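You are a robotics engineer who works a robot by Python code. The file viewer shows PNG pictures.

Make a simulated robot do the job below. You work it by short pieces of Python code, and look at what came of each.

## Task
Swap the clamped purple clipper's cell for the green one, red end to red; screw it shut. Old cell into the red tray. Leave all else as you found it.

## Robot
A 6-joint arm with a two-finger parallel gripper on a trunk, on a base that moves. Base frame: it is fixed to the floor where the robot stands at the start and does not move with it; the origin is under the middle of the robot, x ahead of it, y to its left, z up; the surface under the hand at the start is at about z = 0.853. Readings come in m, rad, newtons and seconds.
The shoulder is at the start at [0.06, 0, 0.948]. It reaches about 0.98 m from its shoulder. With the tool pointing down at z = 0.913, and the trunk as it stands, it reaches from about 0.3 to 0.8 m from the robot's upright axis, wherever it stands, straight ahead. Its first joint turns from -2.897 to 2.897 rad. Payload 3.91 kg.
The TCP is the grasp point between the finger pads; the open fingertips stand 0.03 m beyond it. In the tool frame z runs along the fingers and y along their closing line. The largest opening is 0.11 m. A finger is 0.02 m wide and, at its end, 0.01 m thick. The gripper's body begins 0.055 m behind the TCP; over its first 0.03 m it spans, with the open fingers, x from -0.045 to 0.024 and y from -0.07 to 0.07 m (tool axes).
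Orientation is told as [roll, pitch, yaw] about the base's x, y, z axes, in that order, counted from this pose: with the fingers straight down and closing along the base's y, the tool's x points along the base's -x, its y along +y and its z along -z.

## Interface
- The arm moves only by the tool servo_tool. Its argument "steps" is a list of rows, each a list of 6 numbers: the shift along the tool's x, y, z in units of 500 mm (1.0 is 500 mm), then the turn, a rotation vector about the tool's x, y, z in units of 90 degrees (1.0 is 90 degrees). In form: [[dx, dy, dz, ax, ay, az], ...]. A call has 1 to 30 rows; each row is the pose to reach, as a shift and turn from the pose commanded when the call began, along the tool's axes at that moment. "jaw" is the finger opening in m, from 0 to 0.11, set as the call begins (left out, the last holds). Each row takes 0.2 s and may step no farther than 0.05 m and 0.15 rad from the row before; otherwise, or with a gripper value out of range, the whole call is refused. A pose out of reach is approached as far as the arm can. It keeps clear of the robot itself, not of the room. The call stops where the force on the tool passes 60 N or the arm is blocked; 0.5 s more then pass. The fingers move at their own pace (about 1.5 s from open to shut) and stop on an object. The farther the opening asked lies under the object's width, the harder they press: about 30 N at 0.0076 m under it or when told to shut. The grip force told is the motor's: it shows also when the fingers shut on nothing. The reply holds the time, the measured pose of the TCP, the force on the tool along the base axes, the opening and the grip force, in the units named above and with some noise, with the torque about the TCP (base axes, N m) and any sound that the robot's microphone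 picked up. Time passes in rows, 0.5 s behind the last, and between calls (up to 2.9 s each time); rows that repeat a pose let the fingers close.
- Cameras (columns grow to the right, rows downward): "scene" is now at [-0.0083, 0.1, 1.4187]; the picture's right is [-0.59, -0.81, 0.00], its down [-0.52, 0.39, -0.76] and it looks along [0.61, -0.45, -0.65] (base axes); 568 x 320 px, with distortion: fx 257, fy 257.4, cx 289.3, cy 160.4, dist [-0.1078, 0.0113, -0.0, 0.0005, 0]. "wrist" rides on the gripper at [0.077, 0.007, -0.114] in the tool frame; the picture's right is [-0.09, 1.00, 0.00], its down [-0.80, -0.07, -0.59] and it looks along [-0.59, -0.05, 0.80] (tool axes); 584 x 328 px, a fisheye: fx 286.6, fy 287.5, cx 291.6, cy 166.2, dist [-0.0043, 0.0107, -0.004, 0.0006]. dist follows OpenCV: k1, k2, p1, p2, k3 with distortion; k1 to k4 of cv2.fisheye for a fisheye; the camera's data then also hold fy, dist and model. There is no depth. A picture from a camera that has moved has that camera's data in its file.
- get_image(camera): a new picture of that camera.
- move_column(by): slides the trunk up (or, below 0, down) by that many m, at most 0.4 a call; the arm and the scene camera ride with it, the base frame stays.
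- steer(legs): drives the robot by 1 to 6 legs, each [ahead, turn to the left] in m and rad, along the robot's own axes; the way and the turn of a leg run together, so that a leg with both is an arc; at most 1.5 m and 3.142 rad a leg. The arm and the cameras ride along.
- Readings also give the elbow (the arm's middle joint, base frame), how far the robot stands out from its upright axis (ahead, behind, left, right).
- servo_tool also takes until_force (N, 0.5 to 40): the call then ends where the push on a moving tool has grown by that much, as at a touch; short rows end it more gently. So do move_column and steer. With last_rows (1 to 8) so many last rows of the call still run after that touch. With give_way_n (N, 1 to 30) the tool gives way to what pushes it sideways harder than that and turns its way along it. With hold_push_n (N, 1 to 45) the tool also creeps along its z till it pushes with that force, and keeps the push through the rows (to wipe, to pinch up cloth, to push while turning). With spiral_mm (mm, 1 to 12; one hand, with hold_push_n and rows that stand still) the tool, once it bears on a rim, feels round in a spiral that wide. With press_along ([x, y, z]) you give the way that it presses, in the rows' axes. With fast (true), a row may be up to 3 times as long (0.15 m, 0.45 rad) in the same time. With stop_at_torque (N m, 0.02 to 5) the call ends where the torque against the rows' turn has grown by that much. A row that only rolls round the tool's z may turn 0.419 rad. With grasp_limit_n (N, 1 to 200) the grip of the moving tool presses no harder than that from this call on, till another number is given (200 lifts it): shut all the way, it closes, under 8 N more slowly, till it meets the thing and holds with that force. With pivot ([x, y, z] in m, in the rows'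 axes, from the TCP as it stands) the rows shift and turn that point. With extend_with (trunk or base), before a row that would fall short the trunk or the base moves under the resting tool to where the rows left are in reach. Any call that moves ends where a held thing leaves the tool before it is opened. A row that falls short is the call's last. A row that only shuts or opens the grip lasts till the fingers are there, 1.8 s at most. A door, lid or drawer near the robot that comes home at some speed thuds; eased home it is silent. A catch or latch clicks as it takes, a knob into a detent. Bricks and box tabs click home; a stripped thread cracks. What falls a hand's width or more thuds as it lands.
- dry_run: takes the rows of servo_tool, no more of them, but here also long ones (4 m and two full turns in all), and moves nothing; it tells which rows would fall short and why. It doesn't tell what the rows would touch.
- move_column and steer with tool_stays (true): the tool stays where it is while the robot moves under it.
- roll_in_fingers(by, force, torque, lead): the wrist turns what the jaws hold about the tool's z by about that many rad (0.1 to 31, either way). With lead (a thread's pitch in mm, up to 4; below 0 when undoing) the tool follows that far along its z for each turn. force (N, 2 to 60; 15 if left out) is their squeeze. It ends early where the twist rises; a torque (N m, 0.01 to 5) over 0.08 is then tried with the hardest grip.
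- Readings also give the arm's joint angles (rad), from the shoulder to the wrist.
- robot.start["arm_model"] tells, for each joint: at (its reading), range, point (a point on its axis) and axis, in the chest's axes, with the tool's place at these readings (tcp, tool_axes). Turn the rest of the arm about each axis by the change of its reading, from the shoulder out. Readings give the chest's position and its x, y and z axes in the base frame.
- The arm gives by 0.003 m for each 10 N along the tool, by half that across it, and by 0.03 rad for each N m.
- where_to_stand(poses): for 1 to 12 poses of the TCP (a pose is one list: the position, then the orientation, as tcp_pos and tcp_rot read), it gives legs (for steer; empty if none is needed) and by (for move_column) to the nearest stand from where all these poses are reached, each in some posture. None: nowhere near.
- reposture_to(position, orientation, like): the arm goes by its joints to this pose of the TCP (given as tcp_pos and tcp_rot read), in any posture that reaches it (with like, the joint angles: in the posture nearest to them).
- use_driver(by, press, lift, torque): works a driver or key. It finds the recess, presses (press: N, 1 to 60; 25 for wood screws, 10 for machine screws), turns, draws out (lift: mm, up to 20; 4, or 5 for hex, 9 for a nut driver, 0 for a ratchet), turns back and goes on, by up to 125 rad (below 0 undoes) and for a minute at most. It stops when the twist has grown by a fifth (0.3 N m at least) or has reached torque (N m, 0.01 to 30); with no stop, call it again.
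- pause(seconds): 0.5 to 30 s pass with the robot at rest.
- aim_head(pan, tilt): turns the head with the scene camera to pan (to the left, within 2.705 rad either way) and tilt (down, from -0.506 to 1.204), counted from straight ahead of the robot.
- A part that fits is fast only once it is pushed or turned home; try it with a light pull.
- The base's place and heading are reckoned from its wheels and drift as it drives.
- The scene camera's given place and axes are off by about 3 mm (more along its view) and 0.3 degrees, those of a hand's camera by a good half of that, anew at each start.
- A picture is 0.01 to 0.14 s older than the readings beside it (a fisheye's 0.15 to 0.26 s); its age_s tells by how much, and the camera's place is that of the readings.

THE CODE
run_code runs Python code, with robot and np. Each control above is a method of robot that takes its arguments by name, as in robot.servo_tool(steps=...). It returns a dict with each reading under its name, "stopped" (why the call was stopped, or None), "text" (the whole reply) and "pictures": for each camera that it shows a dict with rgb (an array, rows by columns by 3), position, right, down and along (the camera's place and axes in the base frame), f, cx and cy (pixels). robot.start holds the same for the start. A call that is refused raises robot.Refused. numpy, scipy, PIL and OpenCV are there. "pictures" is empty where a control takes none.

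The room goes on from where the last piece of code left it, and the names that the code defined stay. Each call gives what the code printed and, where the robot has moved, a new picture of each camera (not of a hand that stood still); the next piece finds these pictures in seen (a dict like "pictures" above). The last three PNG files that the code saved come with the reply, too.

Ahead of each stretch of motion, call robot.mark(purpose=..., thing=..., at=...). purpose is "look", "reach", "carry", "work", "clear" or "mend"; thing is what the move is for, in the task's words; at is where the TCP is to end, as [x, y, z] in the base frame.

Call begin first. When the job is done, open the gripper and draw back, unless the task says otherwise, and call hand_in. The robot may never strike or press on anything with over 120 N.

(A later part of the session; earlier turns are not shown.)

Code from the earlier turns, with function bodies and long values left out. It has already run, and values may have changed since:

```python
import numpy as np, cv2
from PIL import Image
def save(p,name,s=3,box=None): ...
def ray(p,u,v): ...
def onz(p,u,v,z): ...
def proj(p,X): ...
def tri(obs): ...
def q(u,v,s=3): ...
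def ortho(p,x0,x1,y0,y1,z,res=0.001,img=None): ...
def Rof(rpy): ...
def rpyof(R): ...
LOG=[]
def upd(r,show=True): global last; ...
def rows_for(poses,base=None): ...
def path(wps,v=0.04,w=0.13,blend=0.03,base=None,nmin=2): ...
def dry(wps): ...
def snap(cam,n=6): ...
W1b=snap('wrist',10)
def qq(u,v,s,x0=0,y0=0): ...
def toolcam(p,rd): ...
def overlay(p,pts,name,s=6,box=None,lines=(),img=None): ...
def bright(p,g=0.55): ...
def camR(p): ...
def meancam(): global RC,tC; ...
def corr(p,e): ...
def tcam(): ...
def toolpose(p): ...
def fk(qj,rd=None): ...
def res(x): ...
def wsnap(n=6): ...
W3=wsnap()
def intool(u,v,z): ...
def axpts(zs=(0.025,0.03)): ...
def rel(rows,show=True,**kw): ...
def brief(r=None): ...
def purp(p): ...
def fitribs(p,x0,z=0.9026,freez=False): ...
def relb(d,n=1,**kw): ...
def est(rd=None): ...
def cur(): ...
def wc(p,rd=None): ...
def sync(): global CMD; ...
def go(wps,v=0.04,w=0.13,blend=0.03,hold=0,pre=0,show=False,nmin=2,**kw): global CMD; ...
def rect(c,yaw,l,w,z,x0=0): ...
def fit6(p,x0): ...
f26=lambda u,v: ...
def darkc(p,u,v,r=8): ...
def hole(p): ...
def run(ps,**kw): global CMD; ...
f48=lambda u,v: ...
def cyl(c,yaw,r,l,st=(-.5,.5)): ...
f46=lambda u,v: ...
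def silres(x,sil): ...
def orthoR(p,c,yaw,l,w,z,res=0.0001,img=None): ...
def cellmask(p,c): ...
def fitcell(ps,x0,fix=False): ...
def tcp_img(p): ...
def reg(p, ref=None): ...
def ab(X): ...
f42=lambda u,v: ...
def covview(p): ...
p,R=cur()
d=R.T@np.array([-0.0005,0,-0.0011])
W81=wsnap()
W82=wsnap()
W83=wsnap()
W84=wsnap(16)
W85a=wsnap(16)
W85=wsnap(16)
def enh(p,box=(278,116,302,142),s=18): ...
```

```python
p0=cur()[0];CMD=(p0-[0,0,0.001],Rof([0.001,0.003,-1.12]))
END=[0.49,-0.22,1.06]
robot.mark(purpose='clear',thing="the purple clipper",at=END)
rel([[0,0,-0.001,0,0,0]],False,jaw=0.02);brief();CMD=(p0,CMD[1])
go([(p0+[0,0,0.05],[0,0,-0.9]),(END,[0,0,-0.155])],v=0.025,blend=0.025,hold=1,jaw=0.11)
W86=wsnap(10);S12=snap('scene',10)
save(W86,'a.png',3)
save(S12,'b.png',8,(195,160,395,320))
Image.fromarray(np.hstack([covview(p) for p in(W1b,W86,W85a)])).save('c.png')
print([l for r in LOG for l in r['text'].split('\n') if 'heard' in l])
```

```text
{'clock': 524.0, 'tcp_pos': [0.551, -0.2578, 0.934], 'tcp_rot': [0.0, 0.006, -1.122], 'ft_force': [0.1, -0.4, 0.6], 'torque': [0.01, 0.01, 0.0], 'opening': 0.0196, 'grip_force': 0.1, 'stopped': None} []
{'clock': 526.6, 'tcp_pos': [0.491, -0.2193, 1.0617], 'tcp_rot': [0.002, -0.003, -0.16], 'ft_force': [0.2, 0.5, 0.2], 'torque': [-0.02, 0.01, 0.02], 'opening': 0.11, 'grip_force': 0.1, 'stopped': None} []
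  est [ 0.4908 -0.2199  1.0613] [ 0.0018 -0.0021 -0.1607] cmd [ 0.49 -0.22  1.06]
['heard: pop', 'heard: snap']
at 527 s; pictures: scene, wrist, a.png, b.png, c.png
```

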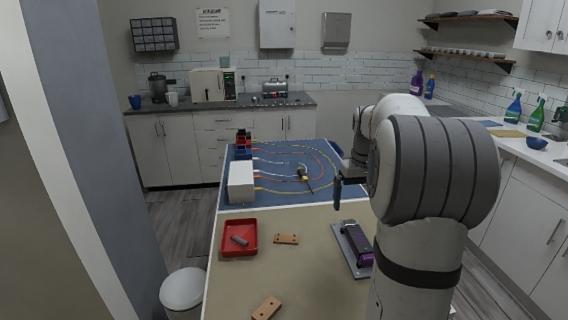

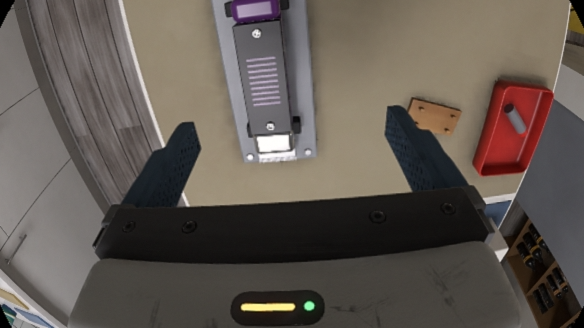

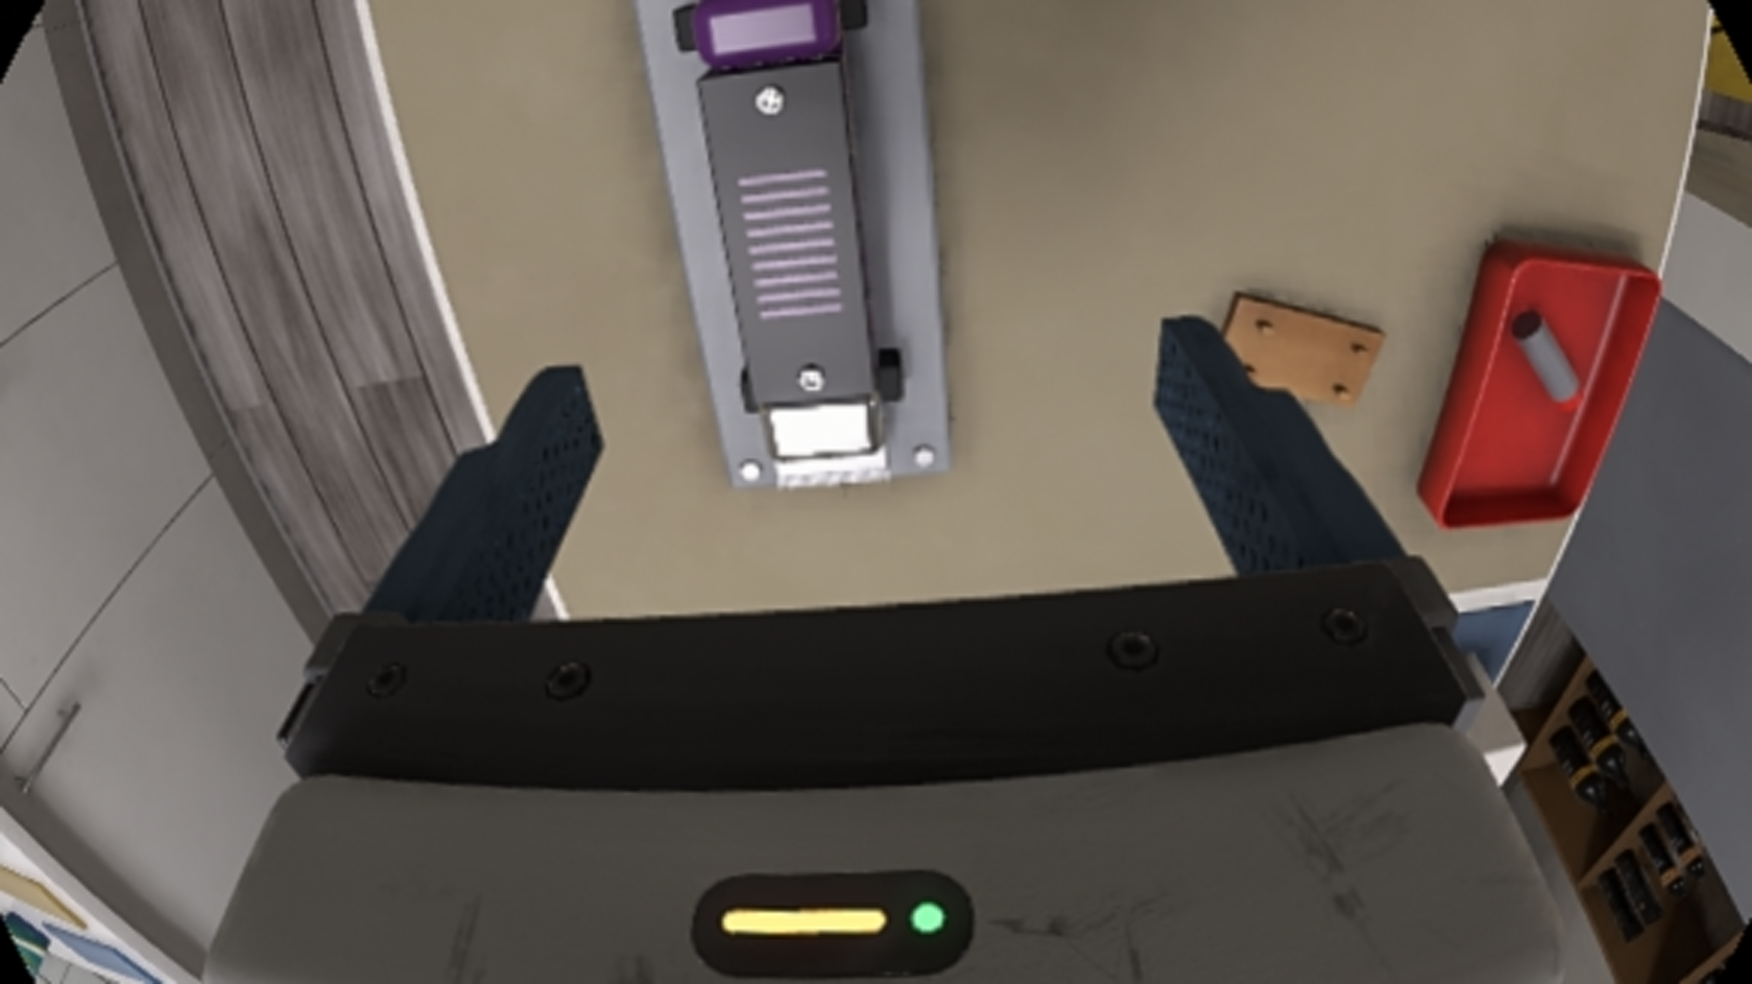

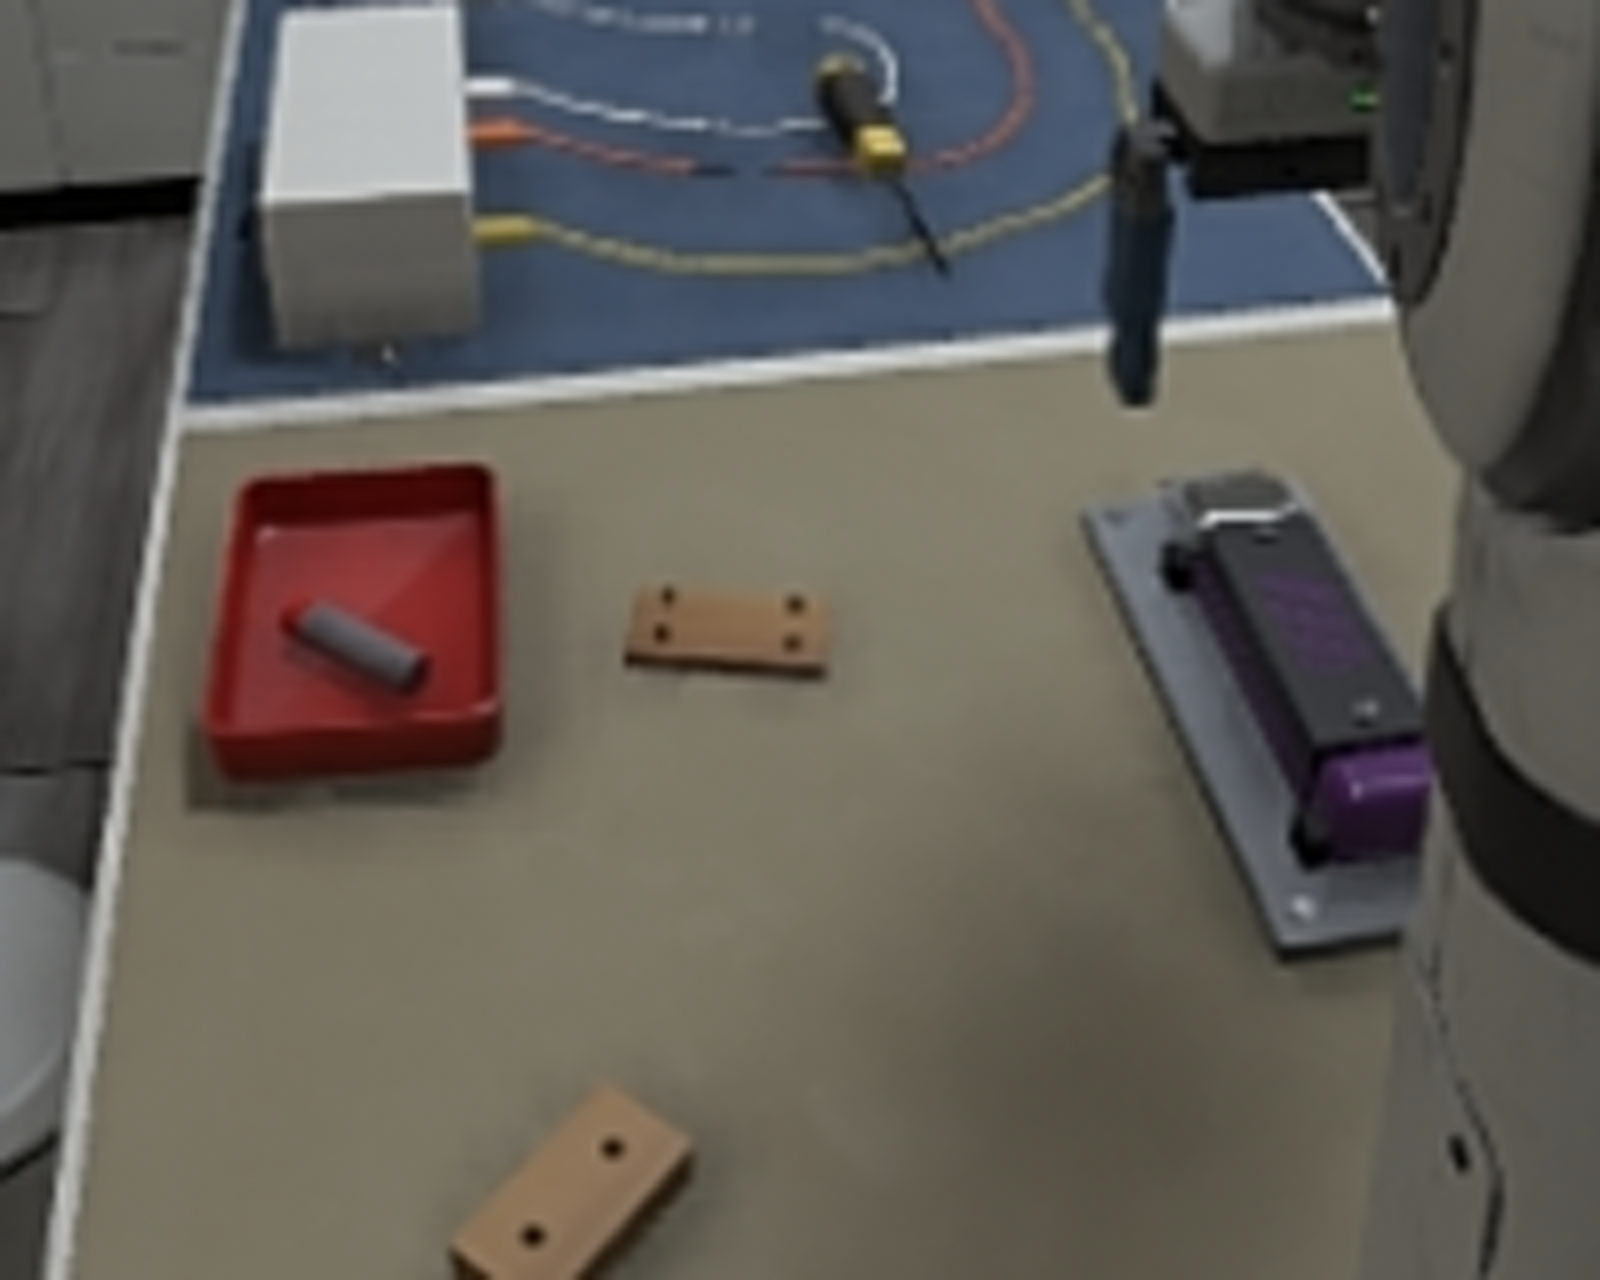

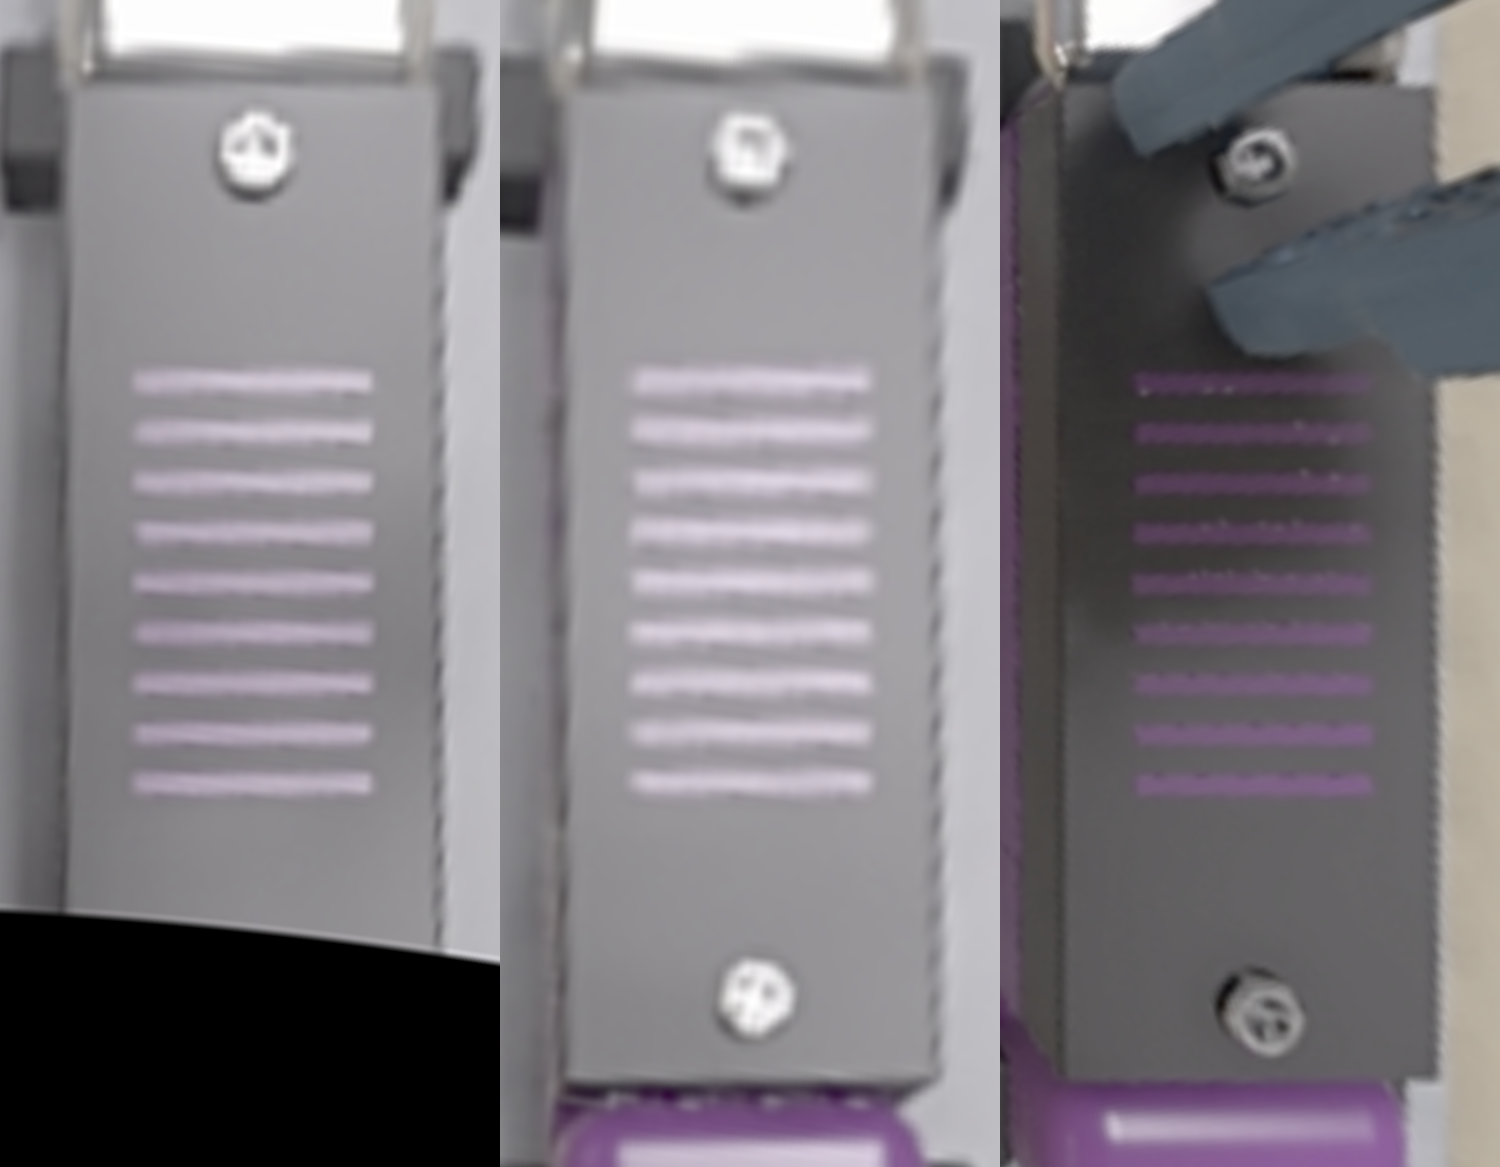

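```python
from PIL import Image
for c in ("scene","wrist"):
    r = robot.get_image(camera=c)
    im = Image.fromarray(np.asarray(r["pictures"][c]["rgb"]).astype(np.uint8))
    im.resize((im.width*2, im.height*2), Image.LANCZOS).save(f"final_{c}.png")
print(r["text"])
```

```text
taken
at 527 s; pictures: final_scene.png, final_wrist.png
```

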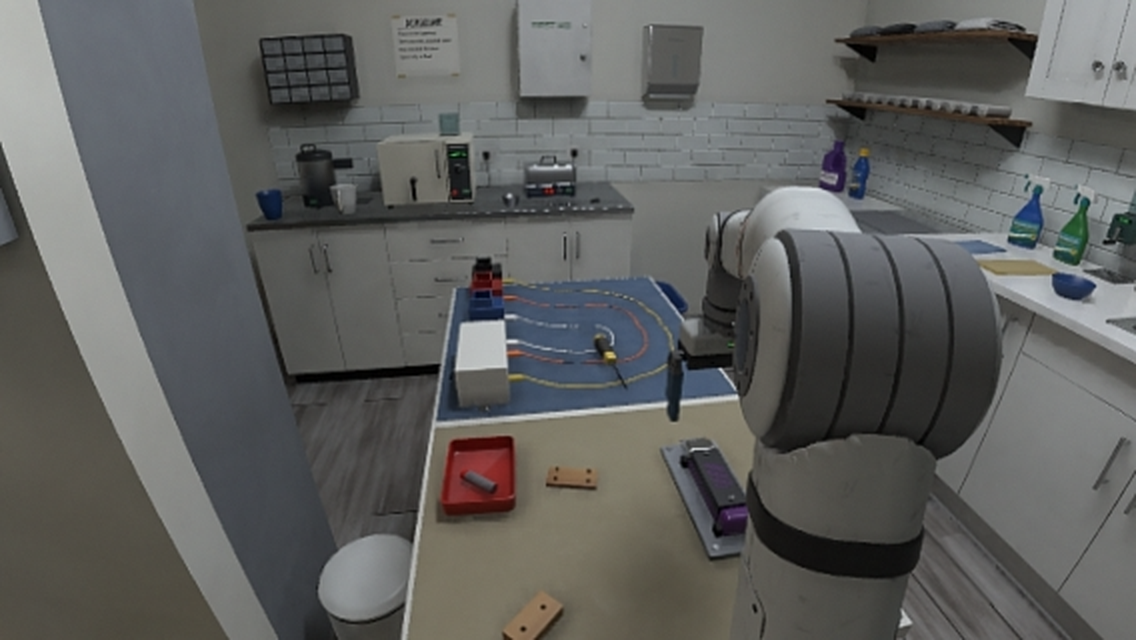

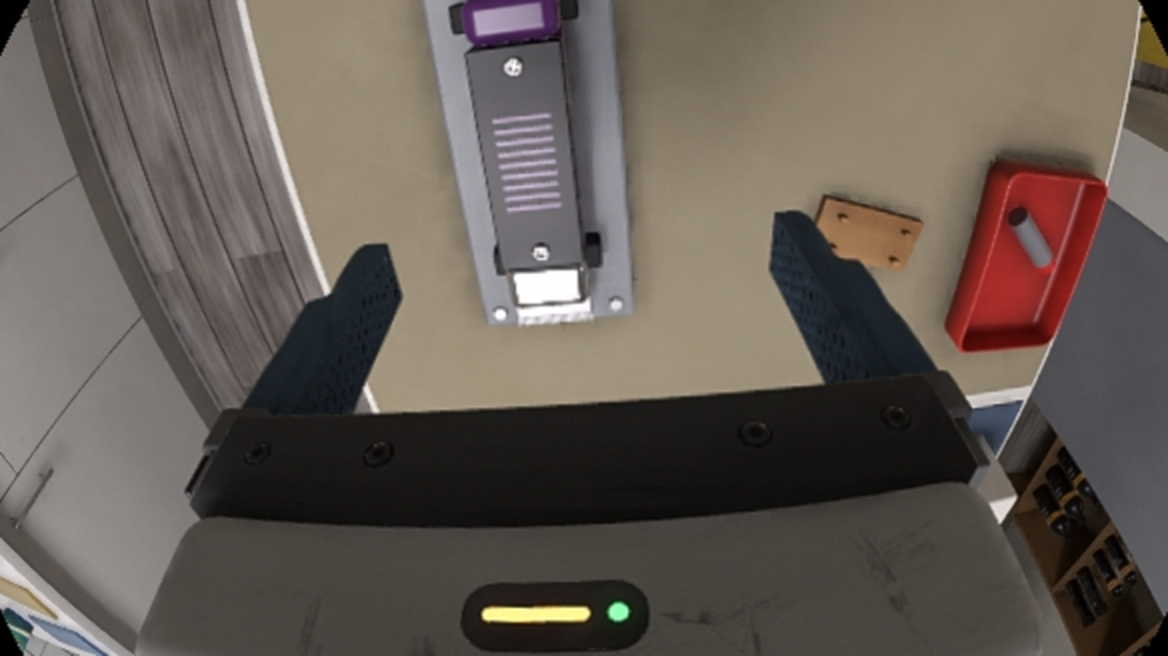

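Request:
hand_in()

```text
Handed in.
```

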